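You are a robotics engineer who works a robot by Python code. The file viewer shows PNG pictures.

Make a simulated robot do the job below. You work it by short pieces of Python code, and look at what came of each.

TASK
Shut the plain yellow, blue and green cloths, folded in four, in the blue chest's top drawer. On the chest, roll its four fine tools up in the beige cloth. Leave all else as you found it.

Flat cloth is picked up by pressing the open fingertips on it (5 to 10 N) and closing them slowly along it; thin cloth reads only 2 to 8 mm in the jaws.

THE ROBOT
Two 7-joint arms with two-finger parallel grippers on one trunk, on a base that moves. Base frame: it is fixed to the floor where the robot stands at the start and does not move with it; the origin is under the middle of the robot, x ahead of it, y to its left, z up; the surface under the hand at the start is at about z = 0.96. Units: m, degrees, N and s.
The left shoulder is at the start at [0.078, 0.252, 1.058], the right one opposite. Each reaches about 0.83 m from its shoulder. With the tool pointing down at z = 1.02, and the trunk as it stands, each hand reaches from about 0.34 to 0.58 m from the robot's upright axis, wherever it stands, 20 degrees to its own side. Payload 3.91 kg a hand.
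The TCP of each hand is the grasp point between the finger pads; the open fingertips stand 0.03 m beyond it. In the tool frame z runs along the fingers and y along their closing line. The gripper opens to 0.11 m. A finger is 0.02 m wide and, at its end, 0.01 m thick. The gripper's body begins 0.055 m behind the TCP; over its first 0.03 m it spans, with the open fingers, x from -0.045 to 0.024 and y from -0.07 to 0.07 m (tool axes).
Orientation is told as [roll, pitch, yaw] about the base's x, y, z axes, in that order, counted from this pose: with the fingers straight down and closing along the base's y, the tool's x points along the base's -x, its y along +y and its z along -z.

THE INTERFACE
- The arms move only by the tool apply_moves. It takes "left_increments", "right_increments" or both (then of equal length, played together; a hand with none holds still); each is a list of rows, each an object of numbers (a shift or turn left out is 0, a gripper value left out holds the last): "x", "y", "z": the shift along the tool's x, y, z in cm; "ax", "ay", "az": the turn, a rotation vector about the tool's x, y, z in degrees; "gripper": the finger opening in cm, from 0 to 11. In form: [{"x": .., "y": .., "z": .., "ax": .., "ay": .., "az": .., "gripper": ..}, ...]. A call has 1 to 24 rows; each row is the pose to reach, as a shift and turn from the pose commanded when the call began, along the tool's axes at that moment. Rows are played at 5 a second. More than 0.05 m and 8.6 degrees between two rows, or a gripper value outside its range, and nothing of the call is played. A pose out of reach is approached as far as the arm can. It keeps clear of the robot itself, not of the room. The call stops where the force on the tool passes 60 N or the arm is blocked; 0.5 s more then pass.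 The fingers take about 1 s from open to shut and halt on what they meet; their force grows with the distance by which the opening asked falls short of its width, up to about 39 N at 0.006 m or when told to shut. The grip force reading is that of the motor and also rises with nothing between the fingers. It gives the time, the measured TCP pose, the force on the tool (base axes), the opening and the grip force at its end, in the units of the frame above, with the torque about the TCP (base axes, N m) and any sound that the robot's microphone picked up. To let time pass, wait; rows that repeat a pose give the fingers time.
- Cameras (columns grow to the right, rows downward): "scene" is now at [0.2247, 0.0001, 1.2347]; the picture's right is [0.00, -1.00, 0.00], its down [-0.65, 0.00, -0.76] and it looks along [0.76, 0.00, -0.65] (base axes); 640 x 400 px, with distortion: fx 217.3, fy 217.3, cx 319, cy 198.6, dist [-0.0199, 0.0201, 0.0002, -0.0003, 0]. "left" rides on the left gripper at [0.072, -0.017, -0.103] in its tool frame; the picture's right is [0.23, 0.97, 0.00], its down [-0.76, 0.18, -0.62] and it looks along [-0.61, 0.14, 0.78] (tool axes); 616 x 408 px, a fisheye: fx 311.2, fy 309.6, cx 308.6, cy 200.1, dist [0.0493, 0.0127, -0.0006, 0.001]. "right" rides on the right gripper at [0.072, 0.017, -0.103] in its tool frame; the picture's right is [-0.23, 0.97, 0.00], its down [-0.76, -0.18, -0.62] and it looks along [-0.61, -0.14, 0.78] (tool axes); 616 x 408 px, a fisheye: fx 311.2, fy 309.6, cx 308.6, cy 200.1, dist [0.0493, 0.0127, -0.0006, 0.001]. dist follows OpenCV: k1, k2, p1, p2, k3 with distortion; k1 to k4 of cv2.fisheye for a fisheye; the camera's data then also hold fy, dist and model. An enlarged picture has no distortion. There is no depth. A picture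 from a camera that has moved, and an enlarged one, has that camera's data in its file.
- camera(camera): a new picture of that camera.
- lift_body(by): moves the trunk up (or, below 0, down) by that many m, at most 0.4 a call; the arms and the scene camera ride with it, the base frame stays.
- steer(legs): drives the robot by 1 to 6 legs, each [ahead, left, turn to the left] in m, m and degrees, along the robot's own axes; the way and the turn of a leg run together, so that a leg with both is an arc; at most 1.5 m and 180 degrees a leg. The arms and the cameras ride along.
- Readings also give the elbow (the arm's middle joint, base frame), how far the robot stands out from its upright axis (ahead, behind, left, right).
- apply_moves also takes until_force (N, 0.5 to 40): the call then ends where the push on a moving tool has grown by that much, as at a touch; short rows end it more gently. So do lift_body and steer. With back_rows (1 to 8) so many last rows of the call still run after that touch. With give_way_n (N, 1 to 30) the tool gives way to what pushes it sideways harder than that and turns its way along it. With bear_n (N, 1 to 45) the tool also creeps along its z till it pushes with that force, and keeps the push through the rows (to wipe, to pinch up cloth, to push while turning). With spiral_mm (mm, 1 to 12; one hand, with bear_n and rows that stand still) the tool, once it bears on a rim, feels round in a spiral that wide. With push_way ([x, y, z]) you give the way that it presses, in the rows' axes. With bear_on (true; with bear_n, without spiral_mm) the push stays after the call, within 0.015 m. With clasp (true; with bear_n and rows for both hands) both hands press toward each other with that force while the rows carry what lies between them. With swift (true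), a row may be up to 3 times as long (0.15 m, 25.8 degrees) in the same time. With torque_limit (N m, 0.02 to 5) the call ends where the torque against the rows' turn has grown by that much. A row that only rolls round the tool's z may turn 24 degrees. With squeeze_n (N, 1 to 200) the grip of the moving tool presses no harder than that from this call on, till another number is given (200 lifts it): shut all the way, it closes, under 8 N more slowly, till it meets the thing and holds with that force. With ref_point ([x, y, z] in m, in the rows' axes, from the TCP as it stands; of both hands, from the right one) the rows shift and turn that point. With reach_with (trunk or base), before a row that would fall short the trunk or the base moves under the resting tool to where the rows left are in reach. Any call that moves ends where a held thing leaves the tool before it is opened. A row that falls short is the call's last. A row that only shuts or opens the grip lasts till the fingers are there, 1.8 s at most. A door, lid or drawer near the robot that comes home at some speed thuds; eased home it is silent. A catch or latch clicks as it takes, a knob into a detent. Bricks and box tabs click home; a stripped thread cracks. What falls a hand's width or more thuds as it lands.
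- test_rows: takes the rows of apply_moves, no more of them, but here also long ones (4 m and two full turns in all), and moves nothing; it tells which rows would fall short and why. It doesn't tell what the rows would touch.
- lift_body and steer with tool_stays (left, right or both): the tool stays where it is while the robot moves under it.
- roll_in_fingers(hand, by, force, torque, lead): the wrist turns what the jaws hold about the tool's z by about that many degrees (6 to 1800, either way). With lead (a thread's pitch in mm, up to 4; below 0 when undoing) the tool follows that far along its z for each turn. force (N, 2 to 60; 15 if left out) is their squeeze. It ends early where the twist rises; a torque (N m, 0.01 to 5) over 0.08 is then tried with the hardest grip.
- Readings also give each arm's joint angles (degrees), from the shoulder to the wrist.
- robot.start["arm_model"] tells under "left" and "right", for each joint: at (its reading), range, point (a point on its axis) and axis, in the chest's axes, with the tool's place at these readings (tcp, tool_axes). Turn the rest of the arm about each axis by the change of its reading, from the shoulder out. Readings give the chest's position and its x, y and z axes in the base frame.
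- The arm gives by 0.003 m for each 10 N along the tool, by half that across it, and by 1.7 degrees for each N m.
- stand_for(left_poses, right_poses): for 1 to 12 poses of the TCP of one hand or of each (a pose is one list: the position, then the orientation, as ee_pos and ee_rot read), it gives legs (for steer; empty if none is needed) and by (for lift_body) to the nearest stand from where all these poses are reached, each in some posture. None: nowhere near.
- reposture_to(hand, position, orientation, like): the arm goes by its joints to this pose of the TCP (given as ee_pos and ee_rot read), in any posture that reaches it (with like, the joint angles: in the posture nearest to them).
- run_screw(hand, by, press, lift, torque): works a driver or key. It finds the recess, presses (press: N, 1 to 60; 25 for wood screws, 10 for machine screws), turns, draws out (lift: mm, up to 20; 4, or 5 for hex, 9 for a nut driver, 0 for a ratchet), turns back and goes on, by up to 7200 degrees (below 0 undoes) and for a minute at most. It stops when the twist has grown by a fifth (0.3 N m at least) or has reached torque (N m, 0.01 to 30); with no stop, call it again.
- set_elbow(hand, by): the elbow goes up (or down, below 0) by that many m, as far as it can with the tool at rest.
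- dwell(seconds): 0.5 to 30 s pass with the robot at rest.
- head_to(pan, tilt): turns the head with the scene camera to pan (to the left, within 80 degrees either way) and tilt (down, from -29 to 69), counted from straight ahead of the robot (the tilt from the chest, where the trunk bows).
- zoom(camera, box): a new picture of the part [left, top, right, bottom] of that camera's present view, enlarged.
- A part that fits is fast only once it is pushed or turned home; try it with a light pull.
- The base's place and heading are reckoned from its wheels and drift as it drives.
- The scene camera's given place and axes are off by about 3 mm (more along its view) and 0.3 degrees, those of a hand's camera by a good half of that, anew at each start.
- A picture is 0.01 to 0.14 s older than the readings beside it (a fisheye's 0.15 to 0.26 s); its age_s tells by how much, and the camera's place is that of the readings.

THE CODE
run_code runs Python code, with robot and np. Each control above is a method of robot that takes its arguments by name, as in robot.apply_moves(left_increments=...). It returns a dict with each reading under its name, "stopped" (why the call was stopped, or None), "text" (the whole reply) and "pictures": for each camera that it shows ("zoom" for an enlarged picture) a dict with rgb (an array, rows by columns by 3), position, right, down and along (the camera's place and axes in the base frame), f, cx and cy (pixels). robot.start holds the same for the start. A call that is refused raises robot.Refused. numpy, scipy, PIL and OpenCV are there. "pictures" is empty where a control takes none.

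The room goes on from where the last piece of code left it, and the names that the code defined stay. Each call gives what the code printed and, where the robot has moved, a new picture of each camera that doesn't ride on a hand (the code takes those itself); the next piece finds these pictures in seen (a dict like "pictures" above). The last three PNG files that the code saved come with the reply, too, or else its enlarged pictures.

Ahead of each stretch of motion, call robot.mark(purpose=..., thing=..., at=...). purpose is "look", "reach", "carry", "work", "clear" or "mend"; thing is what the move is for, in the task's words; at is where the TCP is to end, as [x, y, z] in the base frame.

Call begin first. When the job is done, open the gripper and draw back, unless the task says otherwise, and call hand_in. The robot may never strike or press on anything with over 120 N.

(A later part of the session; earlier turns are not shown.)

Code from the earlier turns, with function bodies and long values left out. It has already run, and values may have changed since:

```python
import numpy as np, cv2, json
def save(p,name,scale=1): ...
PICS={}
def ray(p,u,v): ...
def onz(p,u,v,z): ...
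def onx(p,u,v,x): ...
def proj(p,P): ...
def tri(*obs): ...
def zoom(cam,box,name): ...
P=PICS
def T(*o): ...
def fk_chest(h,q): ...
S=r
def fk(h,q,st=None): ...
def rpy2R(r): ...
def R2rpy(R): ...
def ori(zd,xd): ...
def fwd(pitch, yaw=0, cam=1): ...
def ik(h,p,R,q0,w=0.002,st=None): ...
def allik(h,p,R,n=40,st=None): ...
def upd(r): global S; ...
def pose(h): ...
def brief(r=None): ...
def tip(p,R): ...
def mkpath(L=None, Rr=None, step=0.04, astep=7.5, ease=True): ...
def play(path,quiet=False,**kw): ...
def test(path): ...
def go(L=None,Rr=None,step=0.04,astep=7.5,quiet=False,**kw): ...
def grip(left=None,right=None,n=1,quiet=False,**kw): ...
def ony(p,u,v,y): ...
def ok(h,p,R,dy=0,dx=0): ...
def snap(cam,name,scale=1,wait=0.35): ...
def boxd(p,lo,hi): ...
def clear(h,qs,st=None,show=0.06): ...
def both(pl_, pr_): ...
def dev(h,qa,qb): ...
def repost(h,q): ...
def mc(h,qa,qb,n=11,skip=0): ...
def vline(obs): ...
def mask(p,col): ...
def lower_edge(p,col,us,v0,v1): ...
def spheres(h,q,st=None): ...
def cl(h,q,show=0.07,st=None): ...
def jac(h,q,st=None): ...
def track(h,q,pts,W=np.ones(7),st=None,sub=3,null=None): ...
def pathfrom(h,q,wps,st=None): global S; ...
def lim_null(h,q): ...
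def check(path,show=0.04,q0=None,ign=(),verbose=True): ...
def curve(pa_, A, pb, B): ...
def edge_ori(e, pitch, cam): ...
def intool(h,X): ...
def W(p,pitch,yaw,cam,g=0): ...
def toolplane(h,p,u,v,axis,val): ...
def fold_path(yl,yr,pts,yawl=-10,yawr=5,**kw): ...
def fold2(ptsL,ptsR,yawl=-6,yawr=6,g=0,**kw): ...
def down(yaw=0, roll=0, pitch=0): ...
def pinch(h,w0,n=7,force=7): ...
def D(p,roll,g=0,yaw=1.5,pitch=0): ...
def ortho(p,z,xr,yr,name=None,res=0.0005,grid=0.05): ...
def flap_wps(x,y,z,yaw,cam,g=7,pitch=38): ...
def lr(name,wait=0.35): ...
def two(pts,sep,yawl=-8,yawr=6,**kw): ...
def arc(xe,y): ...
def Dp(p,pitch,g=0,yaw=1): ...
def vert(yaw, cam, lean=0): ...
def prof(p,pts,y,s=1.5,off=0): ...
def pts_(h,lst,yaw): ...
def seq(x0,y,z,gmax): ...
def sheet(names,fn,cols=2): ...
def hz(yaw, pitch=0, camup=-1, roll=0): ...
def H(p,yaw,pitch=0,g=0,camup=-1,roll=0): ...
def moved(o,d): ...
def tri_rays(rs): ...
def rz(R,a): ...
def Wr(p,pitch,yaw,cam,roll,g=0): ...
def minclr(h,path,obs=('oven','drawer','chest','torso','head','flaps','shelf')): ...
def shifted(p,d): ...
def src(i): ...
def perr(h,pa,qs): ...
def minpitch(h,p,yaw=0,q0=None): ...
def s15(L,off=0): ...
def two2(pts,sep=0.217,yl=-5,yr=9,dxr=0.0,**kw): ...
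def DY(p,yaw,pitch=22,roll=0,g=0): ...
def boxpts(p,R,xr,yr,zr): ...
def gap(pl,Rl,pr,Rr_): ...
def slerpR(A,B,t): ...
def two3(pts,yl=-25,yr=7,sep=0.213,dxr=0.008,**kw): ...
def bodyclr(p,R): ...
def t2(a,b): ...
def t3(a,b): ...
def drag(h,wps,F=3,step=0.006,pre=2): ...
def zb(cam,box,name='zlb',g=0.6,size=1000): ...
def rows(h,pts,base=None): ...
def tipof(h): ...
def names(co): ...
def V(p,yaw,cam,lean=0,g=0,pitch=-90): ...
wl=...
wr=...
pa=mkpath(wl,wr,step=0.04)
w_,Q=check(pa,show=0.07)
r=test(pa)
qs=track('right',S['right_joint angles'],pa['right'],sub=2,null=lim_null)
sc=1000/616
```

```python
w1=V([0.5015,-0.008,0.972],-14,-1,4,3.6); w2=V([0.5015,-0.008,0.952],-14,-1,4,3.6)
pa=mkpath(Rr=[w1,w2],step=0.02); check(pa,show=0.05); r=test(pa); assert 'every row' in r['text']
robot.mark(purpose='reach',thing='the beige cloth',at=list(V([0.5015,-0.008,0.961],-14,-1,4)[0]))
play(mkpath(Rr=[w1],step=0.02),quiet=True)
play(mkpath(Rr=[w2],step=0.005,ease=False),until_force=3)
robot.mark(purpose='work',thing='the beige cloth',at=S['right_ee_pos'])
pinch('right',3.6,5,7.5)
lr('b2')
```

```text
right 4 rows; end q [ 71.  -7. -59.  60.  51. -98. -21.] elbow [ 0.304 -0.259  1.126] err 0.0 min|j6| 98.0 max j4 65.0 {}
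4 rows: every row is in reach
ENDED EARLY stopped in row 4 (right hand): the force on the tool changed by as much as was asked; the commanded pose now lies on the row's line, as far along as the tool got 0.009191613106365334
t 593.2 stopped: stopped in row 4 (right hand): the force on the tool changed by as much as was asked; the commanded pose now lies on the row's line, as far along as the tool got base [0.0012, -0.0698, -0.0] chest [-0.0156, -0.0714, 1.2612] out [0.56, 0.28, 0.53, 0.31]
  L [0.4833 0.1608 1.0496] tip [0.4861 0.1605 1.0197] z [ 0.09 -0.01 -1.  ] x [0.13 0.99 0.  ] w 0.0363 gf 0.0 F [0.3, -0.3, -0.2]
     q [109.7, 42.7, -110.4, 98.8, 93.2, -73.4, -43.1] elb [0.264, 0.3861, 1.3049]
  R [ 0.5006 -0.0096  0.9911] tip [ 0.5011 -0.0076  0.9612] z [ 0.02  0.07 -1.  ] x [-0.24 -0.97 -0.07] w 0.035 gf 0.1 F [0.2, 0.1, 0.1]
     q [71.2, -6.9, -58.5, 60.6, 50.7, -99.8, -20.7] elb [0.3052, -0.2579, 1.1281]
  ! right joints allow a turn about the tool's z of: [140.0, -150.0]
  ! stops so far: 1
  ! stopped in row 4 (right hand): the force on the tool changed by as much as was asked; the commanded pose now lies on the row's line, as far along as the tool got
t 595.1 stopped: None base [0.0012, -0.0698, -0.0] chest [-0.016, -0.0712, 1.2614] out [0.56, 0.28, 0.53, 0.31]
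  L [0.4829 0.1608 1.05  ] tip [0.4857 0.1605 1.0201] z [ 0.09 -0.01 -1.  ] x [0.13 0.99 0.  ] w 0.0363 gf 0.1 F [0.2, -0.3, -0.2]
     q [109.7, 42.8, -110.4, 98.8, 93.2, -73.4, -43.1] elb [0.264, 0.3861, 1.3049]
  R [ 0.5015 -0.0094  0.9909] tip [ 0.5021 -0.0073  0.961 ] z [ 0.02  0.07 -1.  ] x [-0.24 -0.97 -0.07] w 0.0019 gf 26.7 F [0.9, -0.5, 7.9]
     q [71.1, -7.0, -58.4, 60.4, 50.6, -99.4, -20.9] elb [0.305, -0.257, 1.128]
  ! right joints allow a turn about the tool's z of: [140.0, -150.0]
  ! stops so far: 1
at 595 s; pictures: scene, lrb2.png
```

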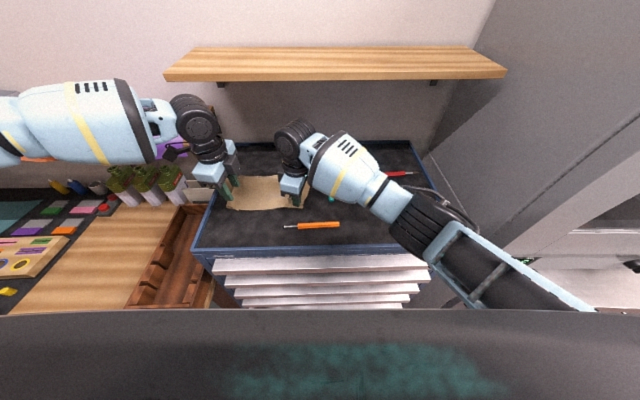

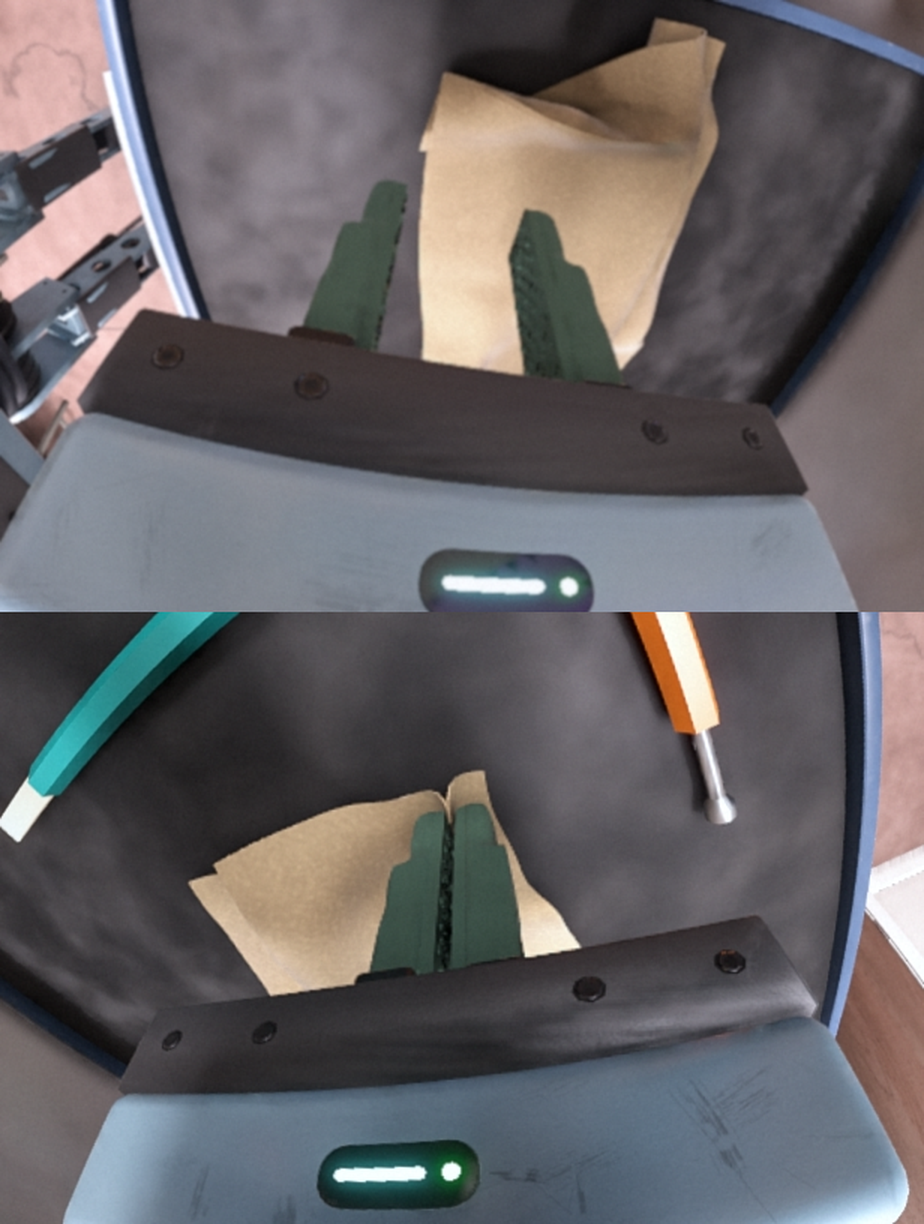

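```python
wr=[V([0.501,-0.012,0.985],-12,-1,4,0),V([0.503,-0.04,1.045],-8,-1,6,0),V([0.505,-0.085,1.04],-6,-1,10,0)]
pa=mkpath(Rr=wr,step=0.018); w_,Q=check(pa,show=0.06); r=test(pa); assert 'every row' in r['text'] and w_>0.025
robot.mark(purpose='work',thing='the beige cloth',at=list(wr[-1][0]))
play(pa)
lr('b3')
zb('scene',[210,150,345,230],'zsb',g=1.1,size=1200)
```

```text
right 9 rows; end q [  74.    7.  -53.   78.   62. -106.  -27.] elbow [ 0.317 -0.343  1.143] err 0.0 min|j6| 101.0 max j4 78.0 {'shelf': (0.046, 'wrist', 8), 'flaps': (0.046, 'wrist', 8)}
9 rows: every row is in reach
t 597.4 stopped: None base [0.0012, -0.0698, -0.0] chest [-0.0156, -0.071, 1.2615] out [0.56, 0.28, 0.53, 0.36]
  L [0.4833 0.161  1.05  ] tip [0.4861 0.1607 1.0201] z [ 0.09 -0.01 -1.  ] x [0.13 0.99 0.  ] w 0.0363 gf 0.0 F [0.2, -0.4, -0.2]
     q [109.7, 42.8, -110.4, 98.8, 93.2, -73.4, -43.1] elb [0.264, 0.3861, 1.3049]
  R [ 0.5039 -0.0899  1.066 ] tip [ 0.5043 -0.0849  1.0364] z [ 0.01  0.17 -0.99] x [-0.11 -0.98 -0.17] w 0.0019 gf 26.1 F [-0.3, 0.5, -0.5]
     q [78.1, 10.2, -60.6, 77.6, 69.0, -100.8, -24.7] elb [0.323, -0.356, 1.1629]
  ! right joints allow a turn about the tool's z of: [200.0, -150.0]
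  ! stops so far: 1
at 597 s; pictures: scene, lrb3.png, zsb.png
```

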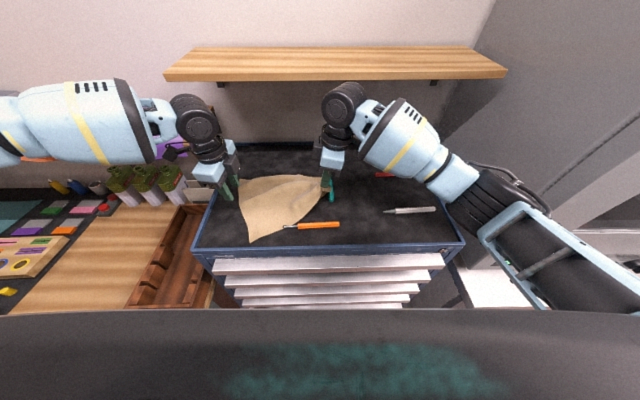

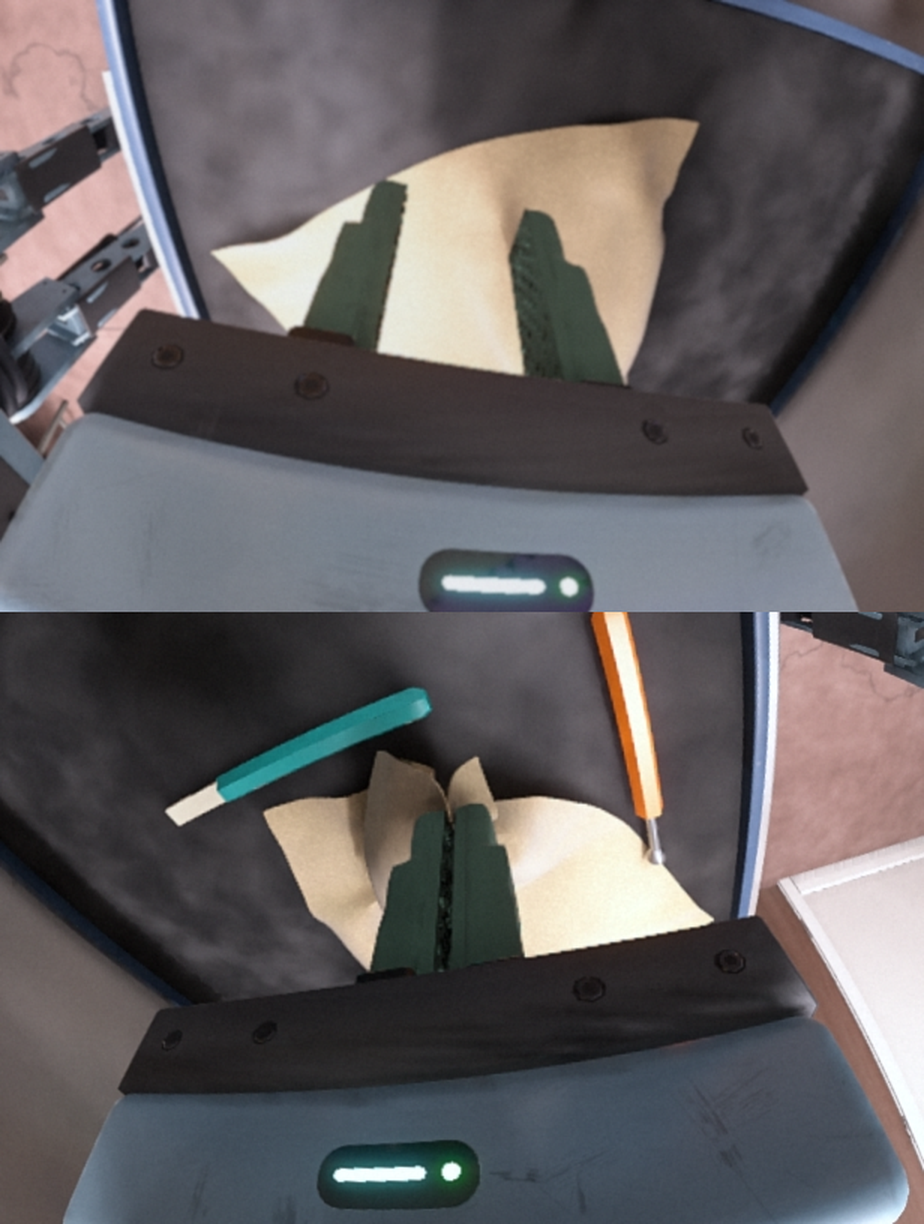

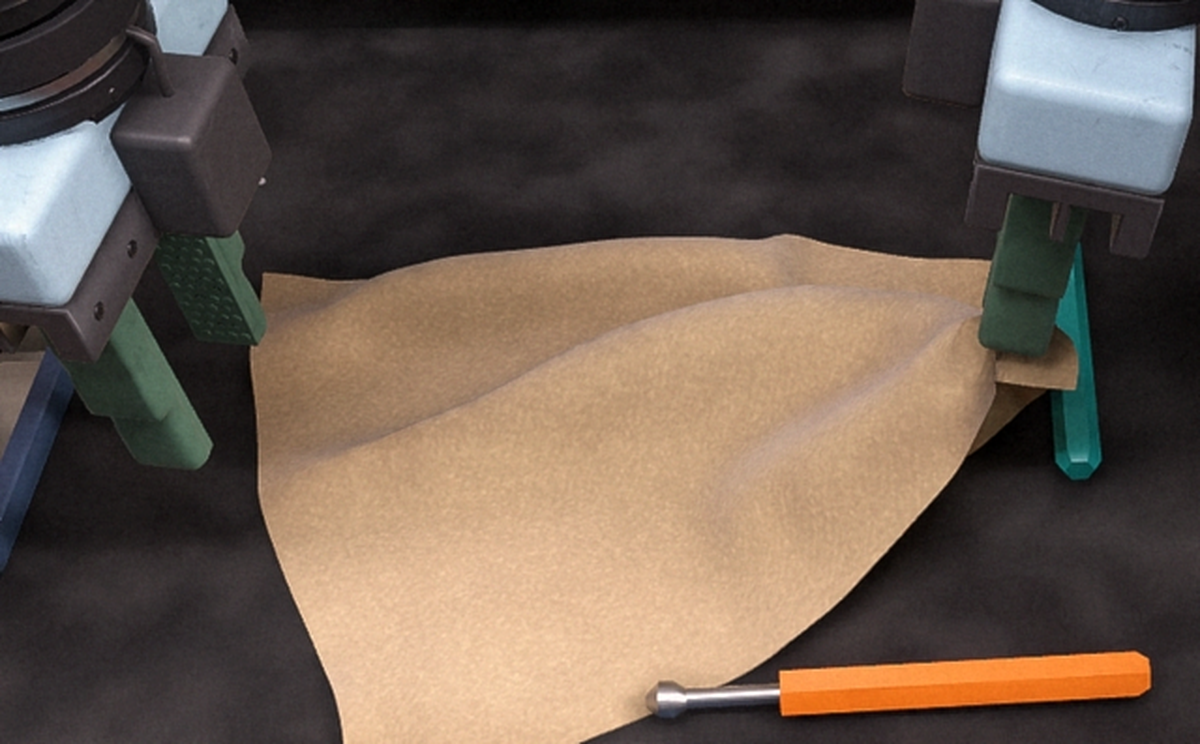

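```python
zz=zb('scene',[215,160,345,250],'zsb',g=1.1,size=1200)
ortho(zz,0.958,(0.34,0.68),(-0.14,0.26),'ob',res=0.00035,grid=0.02)
print('L front',onz(P['lb3'],211/1.5,251/1.5,0.958),'L back',onz(P['lb3'],698/1.5,122/1.5,0.958),[onz(P['lb3'],u/1.5,v/1.5,0.958).round(4).tolist() for u,v in [(290,232),(370,185),(287,329),(470,143)]])
print('R back',onz(P['rb3'],264/1.5,(812-612)/1.5,0.961))
```

```text
L front [0.3676 0.1077 0.958 ] L back [0.6005 0.1891 0.958 ] [[0.4112, 0.1188, 0.958], [0.4507, 0.1442, 0.958], [0.4007, 0.0546, 0.958], [0.4939, 0.1663, 0.958]]
R back [ 0.6106 -0.0814  0.961 ]
at 597 s; pictures: zsb.png, ob.png
```

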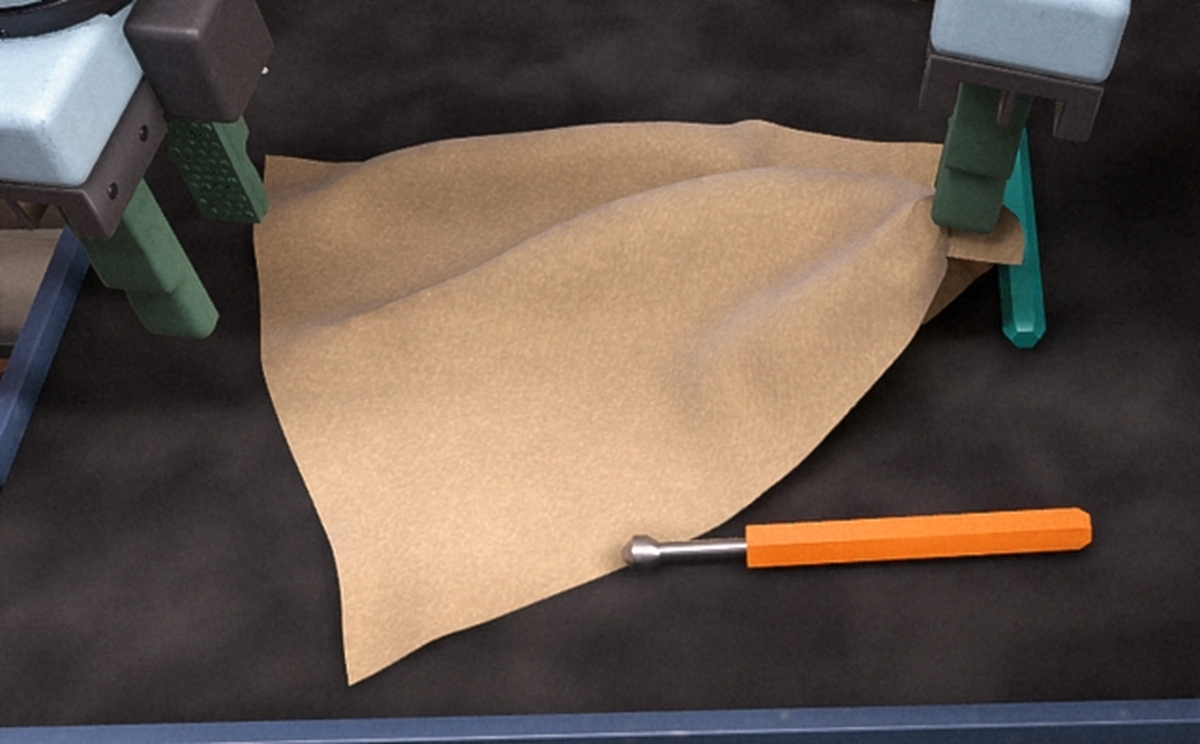

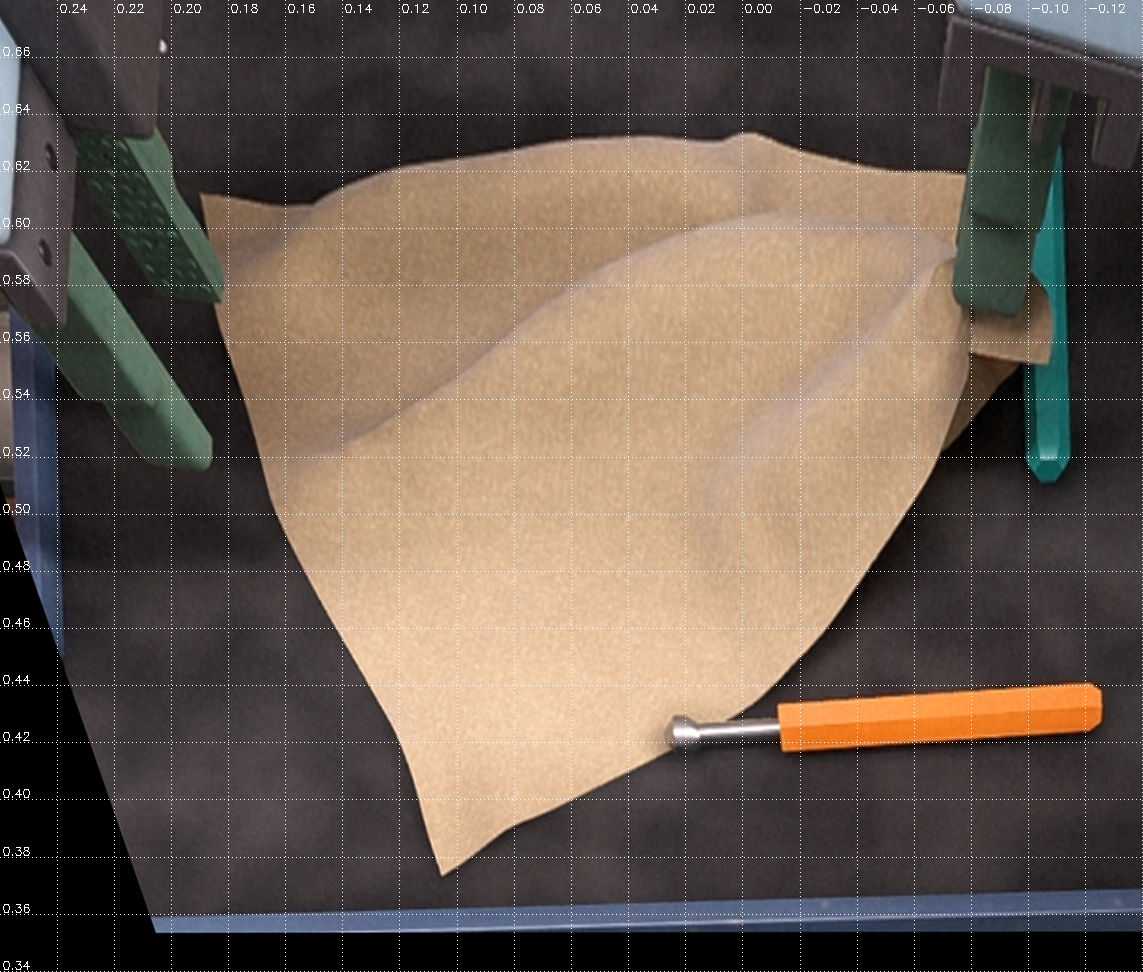

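```python
c=[0.404,0.0995]
w0=V([0.425,0.112,1.0],10,1,0,3.6);w1=V(c+[0.969],18,1,0,3.6); w2=V(c+[0.949],18,1,0,3.6)
pa=mkpath(L=[w0,w1,w2],step=0.025); w_,Q=check(pa,show=0.05); r=test(pa); assert 'every row' in r['text']
robot.mark(purpose='reach',thing='the beige cloth',at=list(V(c+[0.958],18,1)[0]))
play(mkpath(L=[w0,w1],step=0.028),quiet=True)
play(mkpath(L=[w2],step=0.005,ease=False),until_force=3)
snap('left','l1',1.5)
```

```text
left 7 rows; end q [ 104.   37. -114.  110.   88.  -69.   -1.] elbow [0.284 0.362 1.28 ] err 0.0 min|j6| 69.0 max j4 110.0 {}
7 rows: every row is in reach
ENDED EARLY stopped in row 4 (left hand): the force on the tool changed by as much as was asked; the commanded pose now lies on the row's line, as far along as the tool got 0.009000555538409845
t 600.4 stopped: stopped in row 4 (left hand): the force on the tool changed by as much as was asked; the commanded pose now lies on the row's line, as far along as the tool got base [0.0012, -0.0698, -0.0] chest [-0.0157, -0.071, 1.2611] out [0.56, 0.28, 0.51, 0.36]
  L [0.404  0.0994 0.988 ] tip [0.404  0.0994 0.958 ] z [ 0. -0. -1.] x [-0.31  0.95 -0.  ] w 0.0332 gf 0.0 F [0.5, -0.1, 0.3]
     q [104.7, 37.9, -113.5, 110.2, 88.9, -70.1, -0.5] elb [0.2831, 0.3639, 1.282]
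  R [ 0.5041 -0.09    1.0659] tip [ 0.5045 -0.085   1.0363] z [ 0.01  0.17 -0.99] x [-0.11 -0.98 -0.17] w 0.0019 gf 26.7 F [-0.2, -0.3, -0.4]
     q [78.1, 10.2, -60.6, 77.6, 69.0, -100.8, -24.7] elb [0.323, -0.356, 1.1629]
  ! left joints allow a turn about the tool's z of: [170.0, -170.0]
  ! stops so far: 1
  ! stopped in row 4 (left hand): the force on the tool changed by as much as was asked; the commanded pose now lies on the row's line, as far along as the tool got
at 600 s; pictures: scene, l1.png
```

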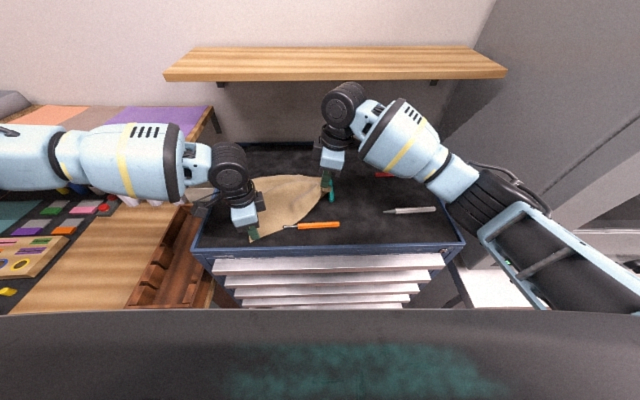

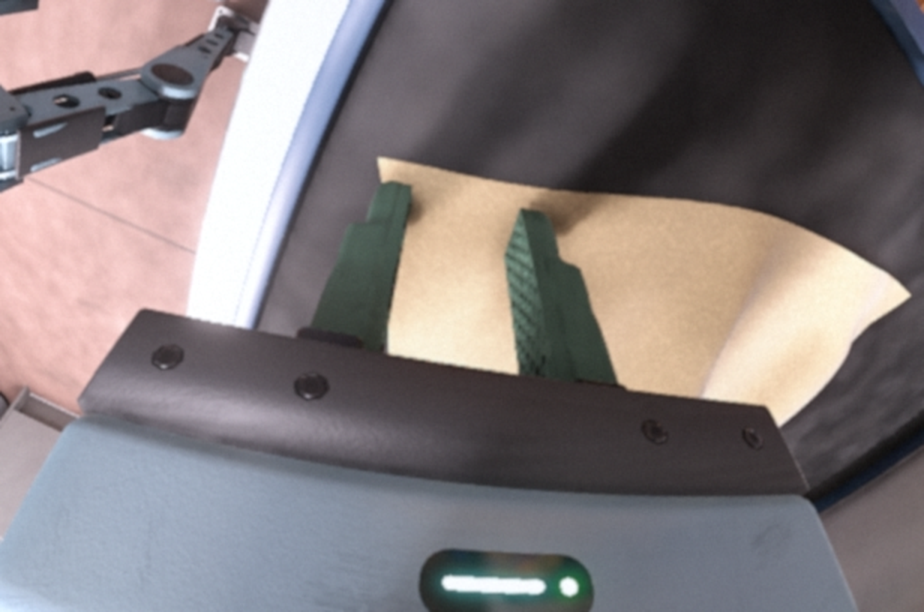

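```python
robot.mark(purpose='work',thing='the beige cloth',at=S['left_ee_pos'])
pinch('left',3.3,5,7.5)
def pair(pts,sep=0.225,yl=0,yr=0,ll=0,lr_=6,dxl=-0.006):
    return [V([x+dxl,y+sep,z],yl,1,ll,0,pitch=p_) for x,y,z,p_ in pts],[V([x,y,z],yr,-1,lr_,0,pitch=p_) for x,y,z,p_ in pts]
Lw,Rw=pair([(0.52,-0.04,1.125,-55),(0.545,-0.02,1.157,-45)])
Lw=[V([0.412,0.108,0.972],16,1,0,0),V([0.465,0.145,1.035],8,1,0,0,pitch=-76)]+Lw
Rw=[V([0.504,-0.08,1.045],-5,-1,9,0,pitch=-88),V([0.503,-0.065,1.08],-2,-1,8,0,pitch=-72)]+Rw
pa=mkpath(Lw,Rw,step=0.022,astep=6); w_,Q=check(pa,show=0.06); r=test(pa)
print([round(float(np.linalg.norm((a[0]+0.03*a[1][:,2])-(b[0]+0.03*b[1][:,2]))),3) for a,b in zip(pa['left'],pa['right'])])
dn=[(0.49,-0.02,1.107,-55),(0.432,-0.02,1.057,-68),(0.398,-0.02,1.007,-78),(0.381,-0.02,0.975,-80)]
L2,R2=pair(dn)
pb=mkpath(Lw+L2,Rw+R2,step=0.025,astep=6); check(pb,show=0.06); r2=test(pb)
qs=track('right',S['right_joint angles'],pb['right'],sub=2,null=lim_null); print(qs[:,5].round(),qs[:,1].round())
```

```text
t 603.1 stopped: None base [0.0012, -0.0698, -0.0] chest [-0.0162, -0.0712, 1.2613] out [0.56, 0.28, 0.51, 0.36]
  L [0.4046 0.0992 0.9879] tip [0.4046 0.0991 0.9579] z [-0. -0. -1.] x [-0.31  0.95 -0.  ] w 0.0 gf 30.6 F [0.3, -0.1, 7.2]
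     q [104.3, 37.9, -113.2, 109.9, 88.9, -70.3, -0.7] elb [0.283, 0.364, 1.2809]
  R [ 0.5038 -0.0901  1.0659] tip [ 0.5042 -0.0851  1.0363] z [ 0.01  0.17 -0.99] x [-0.11 -0.98 -0.17] w 0.0019 gf 26.8 F [-0.5, 0.1, -0.6]
     q [78.1, 10.2, -60.6, 77.6, 69.0, -100.8, -24.7] elb [0.323, -0.356, 1.1629]
  ! left joints allow a turn about the tool's z of: [170.0, -170.0]
  ! stops so far: 1
left 13 rows; end q [ 122.   58. -110.  117.   60.  -64.  -21.] elbow [0.192 0.446 1.333] err 0.0 min|j6| 64.0 max j4 117.0 {}
right 13 rows; end q [ 89.   6. -71.  94.  39. -94. -16.] elbow [ 0.335 -0.333  1.22 ] err 0.0 min|j6| 94.0 max j4 97.0 {'shelf': (0.051, 'wrist', 0), 'flaps': (0.051, 'wrist', 0)}
13 rows: every row is in reach
[0.222, 0.22, 0.218, 0.217, 0.218, 0.219, 0.22, 0.221, 0.223, 0.224, 0.226, 0.225, 0.225]
left 21 rows; end q [ 111.   61. -119.  127.   75.  -68.  -21.] elbow [0.188 0.458 1.288] err 0.0 min|j6| 64.0 max j4 127.0 {}
right 21 rows; end q [  70.    8.  -73.  103.   55. -100.   -5.] elbow [ 0.304 -0.339  1.113] err 0.0 min|j6| 94.0 max j4 103.0 {'shelf': (0.051, 'wrist', 0), 'flaps': (0.051, 'wrist', 0)}
21 rows: every row is in reach
[-101. -100. -100.  -99.  -99.  -98.  -98.  -97.  -97.  -95.  -94.  -96.
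  -98. -100. -101. -103. -103. -103. -102. -101. -100.] [10. 10. 11. 11. 11. 11. 11. 10.  9.  7.  6.  6.  7.  7.  7.  7.  7.  7.
  7.  7.  8.]
at 603 s; pictures: scene
```

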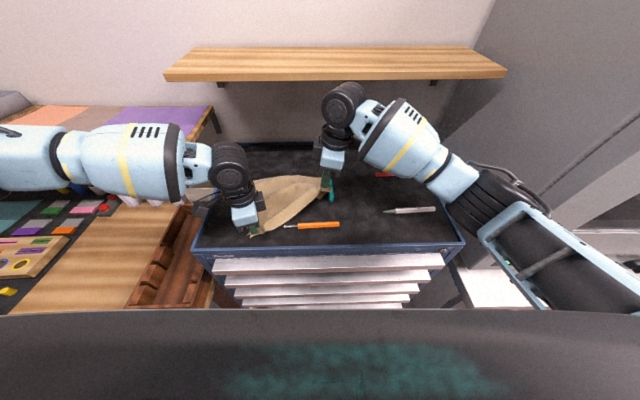

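```python
snap('left','l1',1.5); zb('left',[230,50,400,220],g=0.9,size=800); zb('scene',[225,195,305,245],'zsb',g=1,size=1000)
```

```text
at 603 s; pictures: l1.png, zlb.png, zsb.png
```

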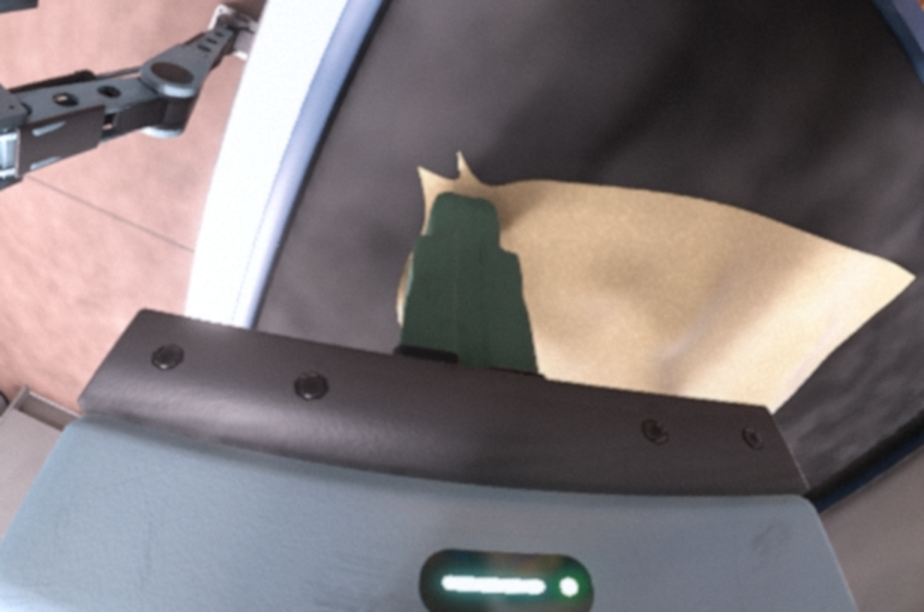

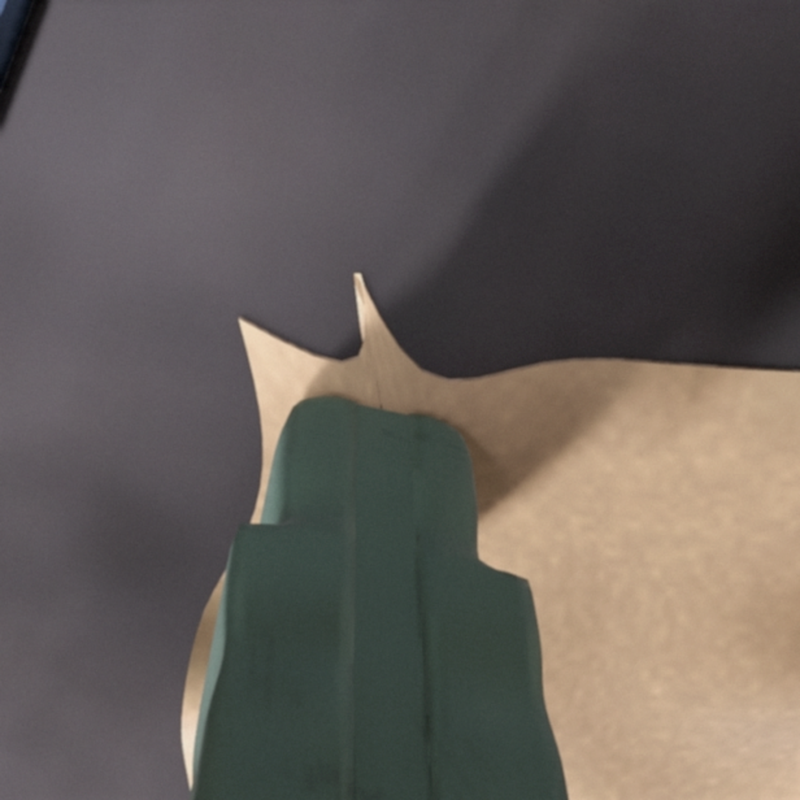

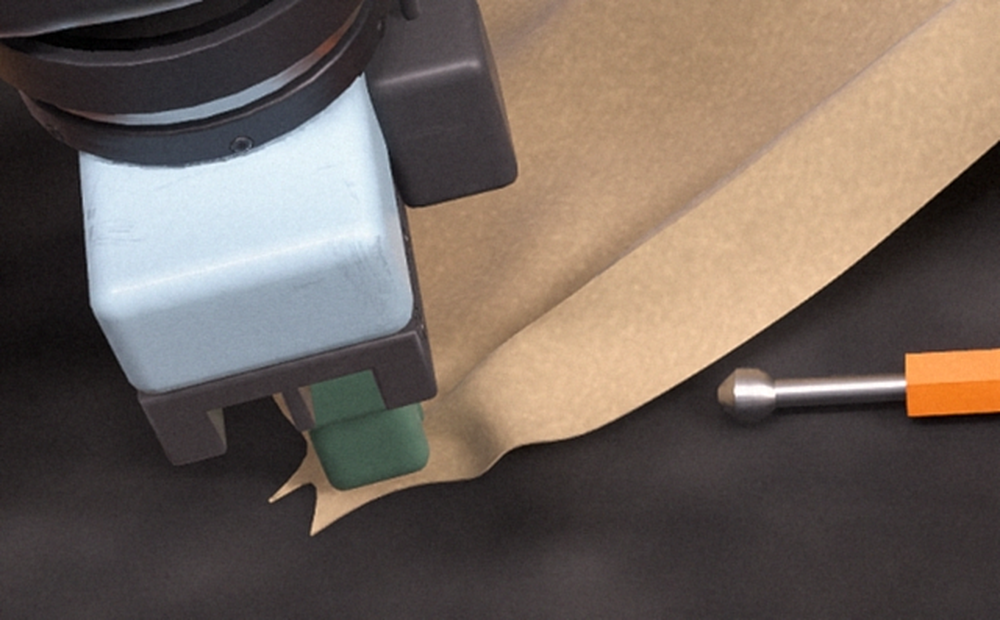

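```python
robot.mark(purpose='carry',thing='the beige cloth',at=list(Lw[0][0]))
play(mkpath(L=[V([0.409,0.104,0.974],17,1,0,0)],step=0.01))
snap('left','l1',1.5); zb('left',[230,50,400,220],g=0.9,size=800); zb('scene',[225,195,305,245],'zsb',g=1,size=1000)
```

```text
t 604.0 stopped: None base [0.0012, -0.0698, -0.0] chest [-0.0159, -0.0711, 1.2612] out [0.56, 0.28, 0.51, 0.36]
  L [0.4081 0.1049 1.001 ] tip [0.4081 0.1048 0.971 ] z [-0. -0. -1.] x [-0.29  0.96 -0.  ] w 0.0 gf 30.5 F [0.4, -0.3, -0.2]
     q [105.5, 39.0, -112.3, 110.0, 90.3, -71.6, -3.3] elb [0.2789, 0.3689, 1.287]
  R [ 0.5041 -0.0901  1.0665] tip [ 0.5045 -0.0851  1.0369] z [ 0.01  0.17 -0.99] x [-0.11 -0.98 -0.17] w 0.0019 gf 26.4 F [-0.1, 0.2, -0.4]
     q [78.1, 10.2, -60.6, 77.6, 69.0, -100.8, -24.7] elb [0.323, -0.356, 1.1629]
  ! left joints allow a turn about the tool's z of: [160.0, -170.0]
  ! stops so far: 1
at 604 s; pictures: scene, l1.png, zlb.png, zsb.png
```

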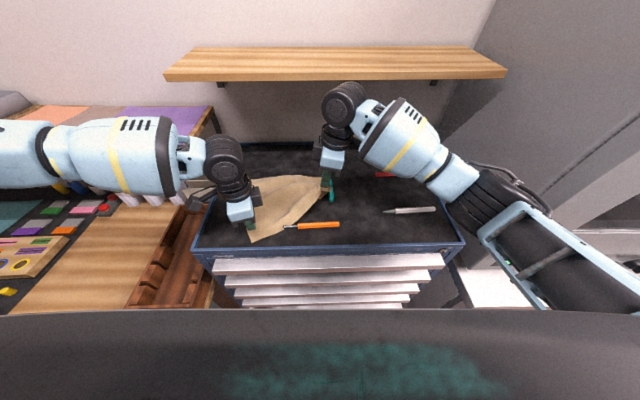

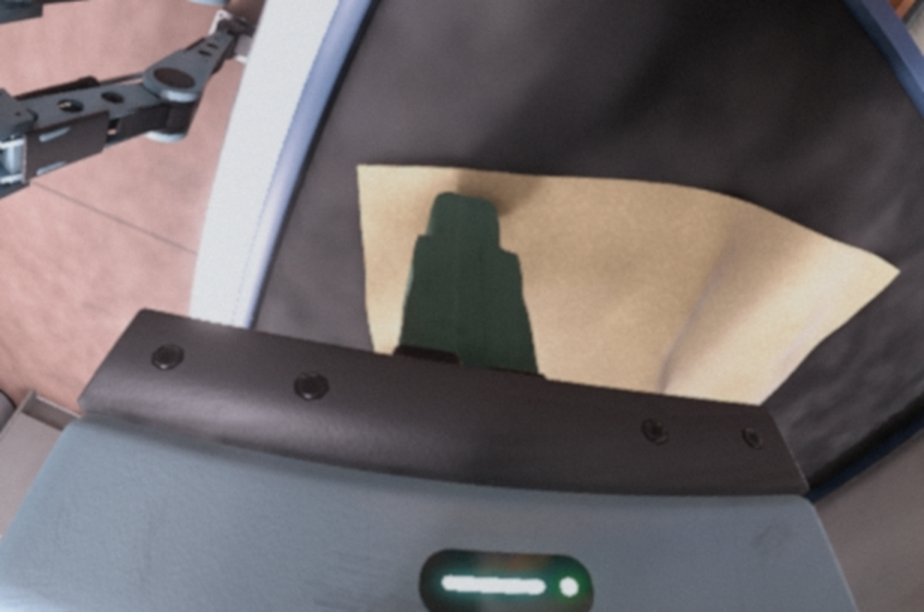

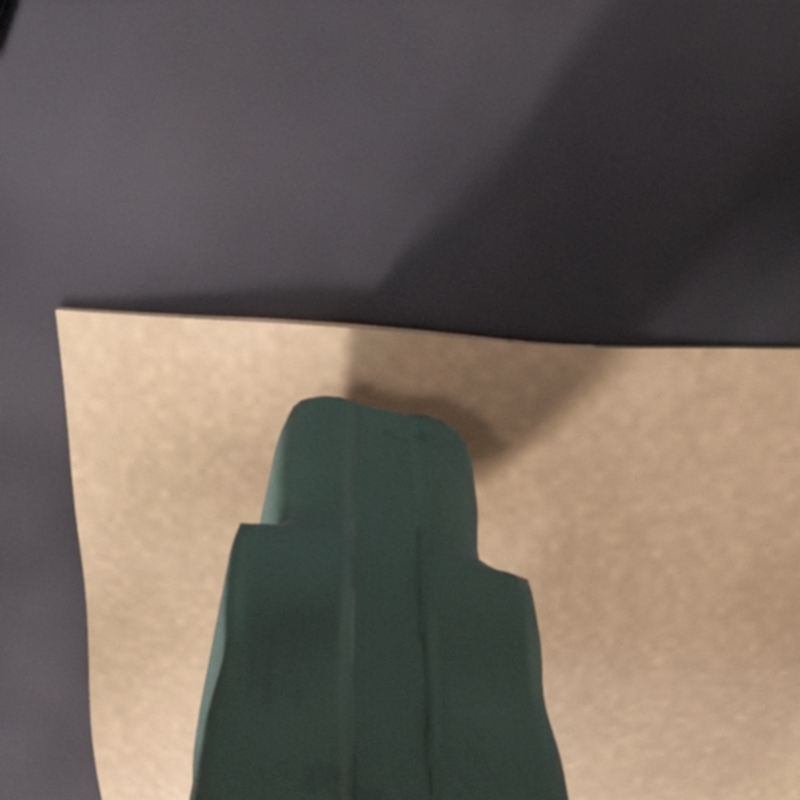

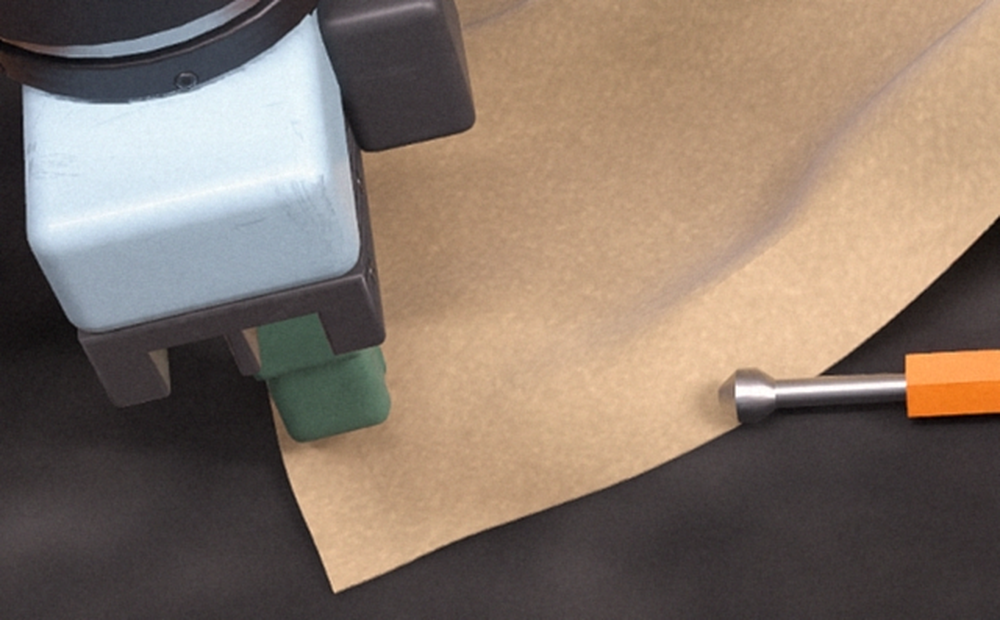

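```python
pic=PICS['l1']
c0=onz(pic,357/1.5,165/1.5,0.959); a_=onz(pic,560/1.5,176/1.5,0.958); b_=onz(pic,368/1.5,320/1.5,0.958)
print(c0,a_,b_)
e1=(a_-c0)[:2]; e1/=np.linalg.norm(e1); e2=(b_-c0)[:2]; e2/=np.linalg.norm(e2)
yaw=np.degrees(np.arctan2(e1[1],e1[0])); print(yaw,np.degrees(np.arctan2(e2[1],e2[0])))
cc=c0[:2]+0.031*e1+0.022*e2; print(cc)
w1=V([cc[0],cc[1],0.967],yaw,1,0,4.6); w2=V([cc[0],cc[1],0.949],yaw,1,0,4.6)
assert abs(yaw-18)<12 and np.linalg.norm(cc-[0.404,0.1])<0.015
robot.mark(purpose='mend',thing='the beige cloth',at=list(V([cc[0],cc[1],0.958],yaw,1)[0]))
pa=mkpath(L=[w1],step=0.004); pa['left']=[(p_,R_,4.6) for p_,R_,g_ in pa['left']]
play(pa,quiet=True)
play(mkpath(L=[w2],step=0.005,ease=False),until_force=3,quiet=True)
print(S['left_gripper_width'],tipof('left'))
pinch('left',4.6,8,6)
snap('left','l1',1.5); zb('left',[230,50,400,220],g=0.9,size=800)
```

```text
[0.3684 0.1015 0.959 ] [0.4296 0.1318 0.958 ] [0.3992 0.0391 0.958 ]
26.298179937998846 -63.698114421289446
[0.4059 0.0955]
ENDED EARLY stopped in row 4 (left hand): the force on the tool changed by as much as was asked; the commanded pose now lies on the row's line, as far along as the tool got 0.00884054111329076
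0.0462 [0.4061 0.0947 0.9578]
t 610.5 stopped: None base [0.0012, -0.0698, -0.0] chest [-0.0161, -0.071, 1.2616] out [0.56, 0.28, 0.5, 0.36]
  L [0.4061 0.0946 0.9875] tip [0.4061 0.0947 0.9575] z [ 0.  0. -1.] x [-0.44  0.9   0.  ] w 0.0019 gf 39.0 F [0.1, 0.3, 6.6]
     q [103.3, 37.2, -111.9, 109.3, 88.5, -71.4, 7.7] elb [0.286, 0.3599, 1.277]
  R [ 0.5039 -0.0901  1.066 ] tip [ 0.5043 -0.0851  1.0364] z [ 0.01  0.17 -0.99] x [-0.11 -0.98 -0.17] w 0.0019 gf 25.9 F [-0.1, 0.0, -0.5]
     q [78.1, 10.2, -60.6, 77.5, 69.0, -100.8, -24.7] elb [0.323, -0.356, 1.1629]
  ! left joints allow a turn about the tool's z of: [180.0, -160.0]
  ! stops so far: 1
at 611 s; pictures: scene, l1.png, zlb.png
```

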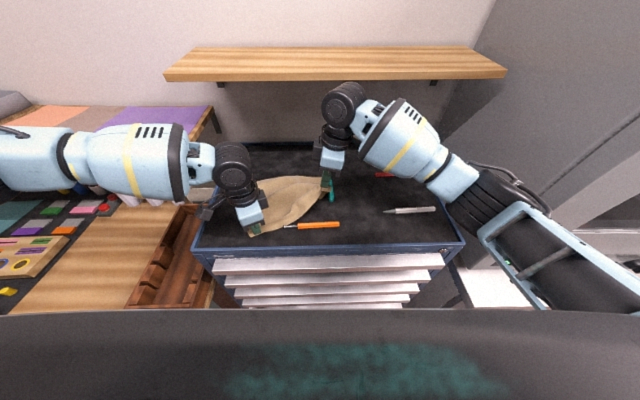

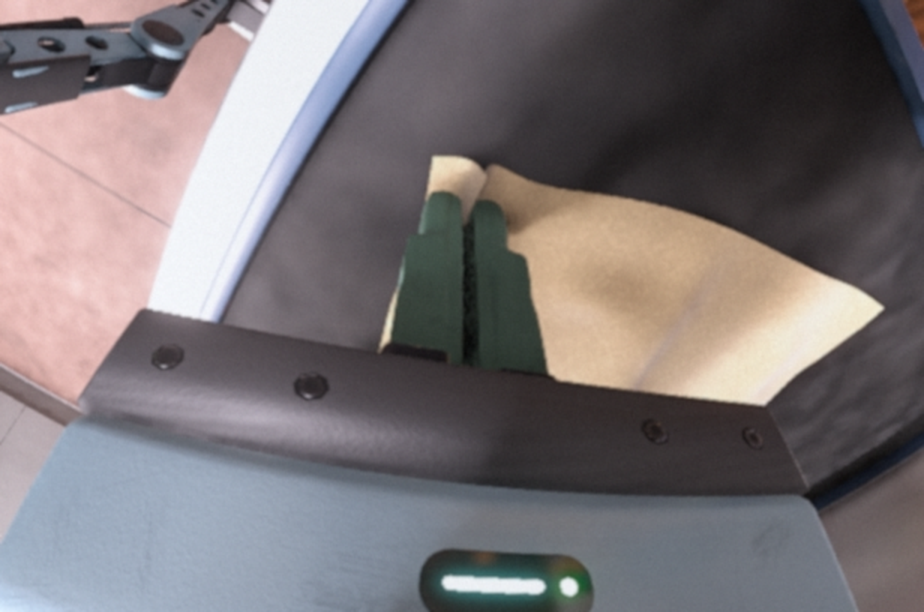

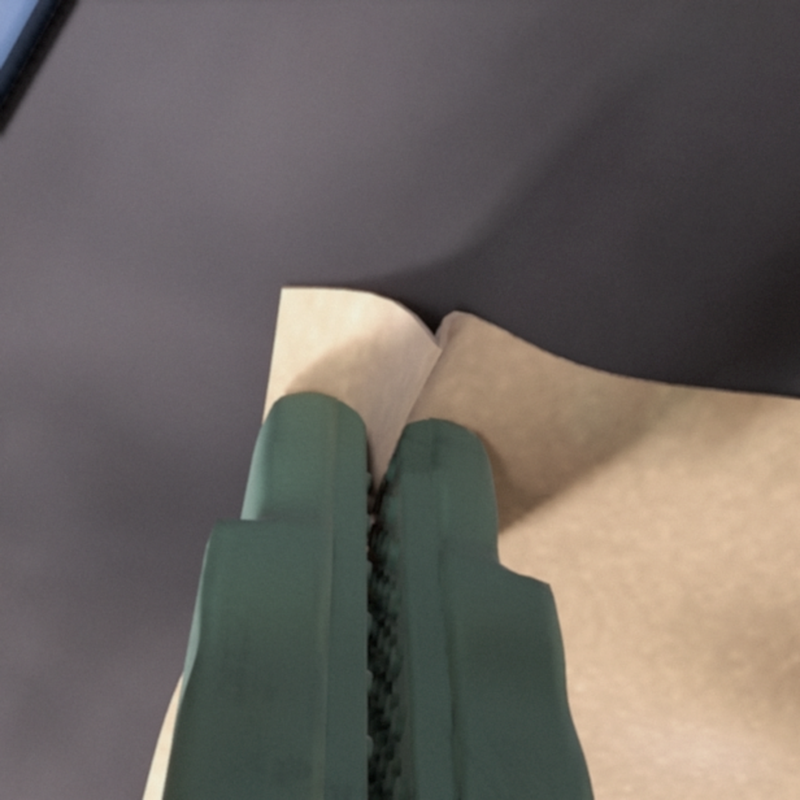

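```python
Lw,Rw=pair([(0.52,-0.04,1.122,-55),(0.545,-0.02,1.152,-45)],sep=0.222)
Lw=[V([0.414,0.103,0.972],23,1,0,0),V([0.467,0.142,1.035],11,1,0,0,pitch=-76)]+Lw
Rw=[V([0.504,-0.08,1.045],-5,-1,9,0,pitch=-88),V([0.503,-0.065,1.08],-2,-1,8,0,pitch=-72)]+Rw
pa=mkpath(Lw,Rw,step=0.022,astep=6); w_,Q=check(pa,show=0.06); r=test(pa)
assert 'every row' in r['text'] and w_>0.03
robot.mark(purpose='carry',thing='the beige cloth',at=list(Lw[-1][0]))
play(pa)
lr('b4')
zb('scene',[200,100,350,230],'zsb',g=1,size=1000)
```

```text
left 13 rows; end q [ 120.   57. -109.  118.   59.  -64.  -20.] elbow [0.195 0.446 1.33 ] err 0.0 min|j6| 64.0 max j4 118.0 {}
right 13 rows; end q [ 88.   7. -72.  94.  38. -93. -16.] elbow [ 0.335 -0.333  1.217] err 0.0 min|j6| 93.0 max j4 97.0 {'shelf': (0.05, 'wrist', 0), 'flaps': (0.05, 'wrist', 0)}
13 rows: every row is in reach
t 613.5 stopped: None base [0.0012, -0.0698, -0.0] chest [-0.0152, -0.0711, 1.2609] out [0.55, 0.28, 0.59, 0.32]
  L [0.5185 0.2028 1.171 ] tip [0.5396 0.2028 1.1496] z [ 0.7   0.   -0.71] x [-0.  1.  0.] w 0.0019 gf 39.0 F [0.7, -2.0, 0.6]
     q [120.1, 57.4, -108.8, 117.5, 59.6, -64.1, -20.6] elb [0.196, 0.4461, 1.328]
  R [ 0.5244 -0.0224  1.1736] tip [ 0.5455 -0.0193  1.1525] z [ 0.7  0.1 -0.7] x [ 0.07 -0.99 -0.07] w 0.0019 gf 26.7 F [1.2, -1.3, -2.0]
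     q [88.3, 6.3, -71.1, 94.3, 37.9, -93.7, -16.3] elb [0.3358, -0.3319, 1.2149]
  ! left joints allow a turn about the tool's z of: [160.0, -200.0]
  ! right joints allow a turn about the tool's z of: [160.0, -180.0]
  ! stops so far: 1
at 614 s; pictures: scene, lrb4.png, zsb.png
```

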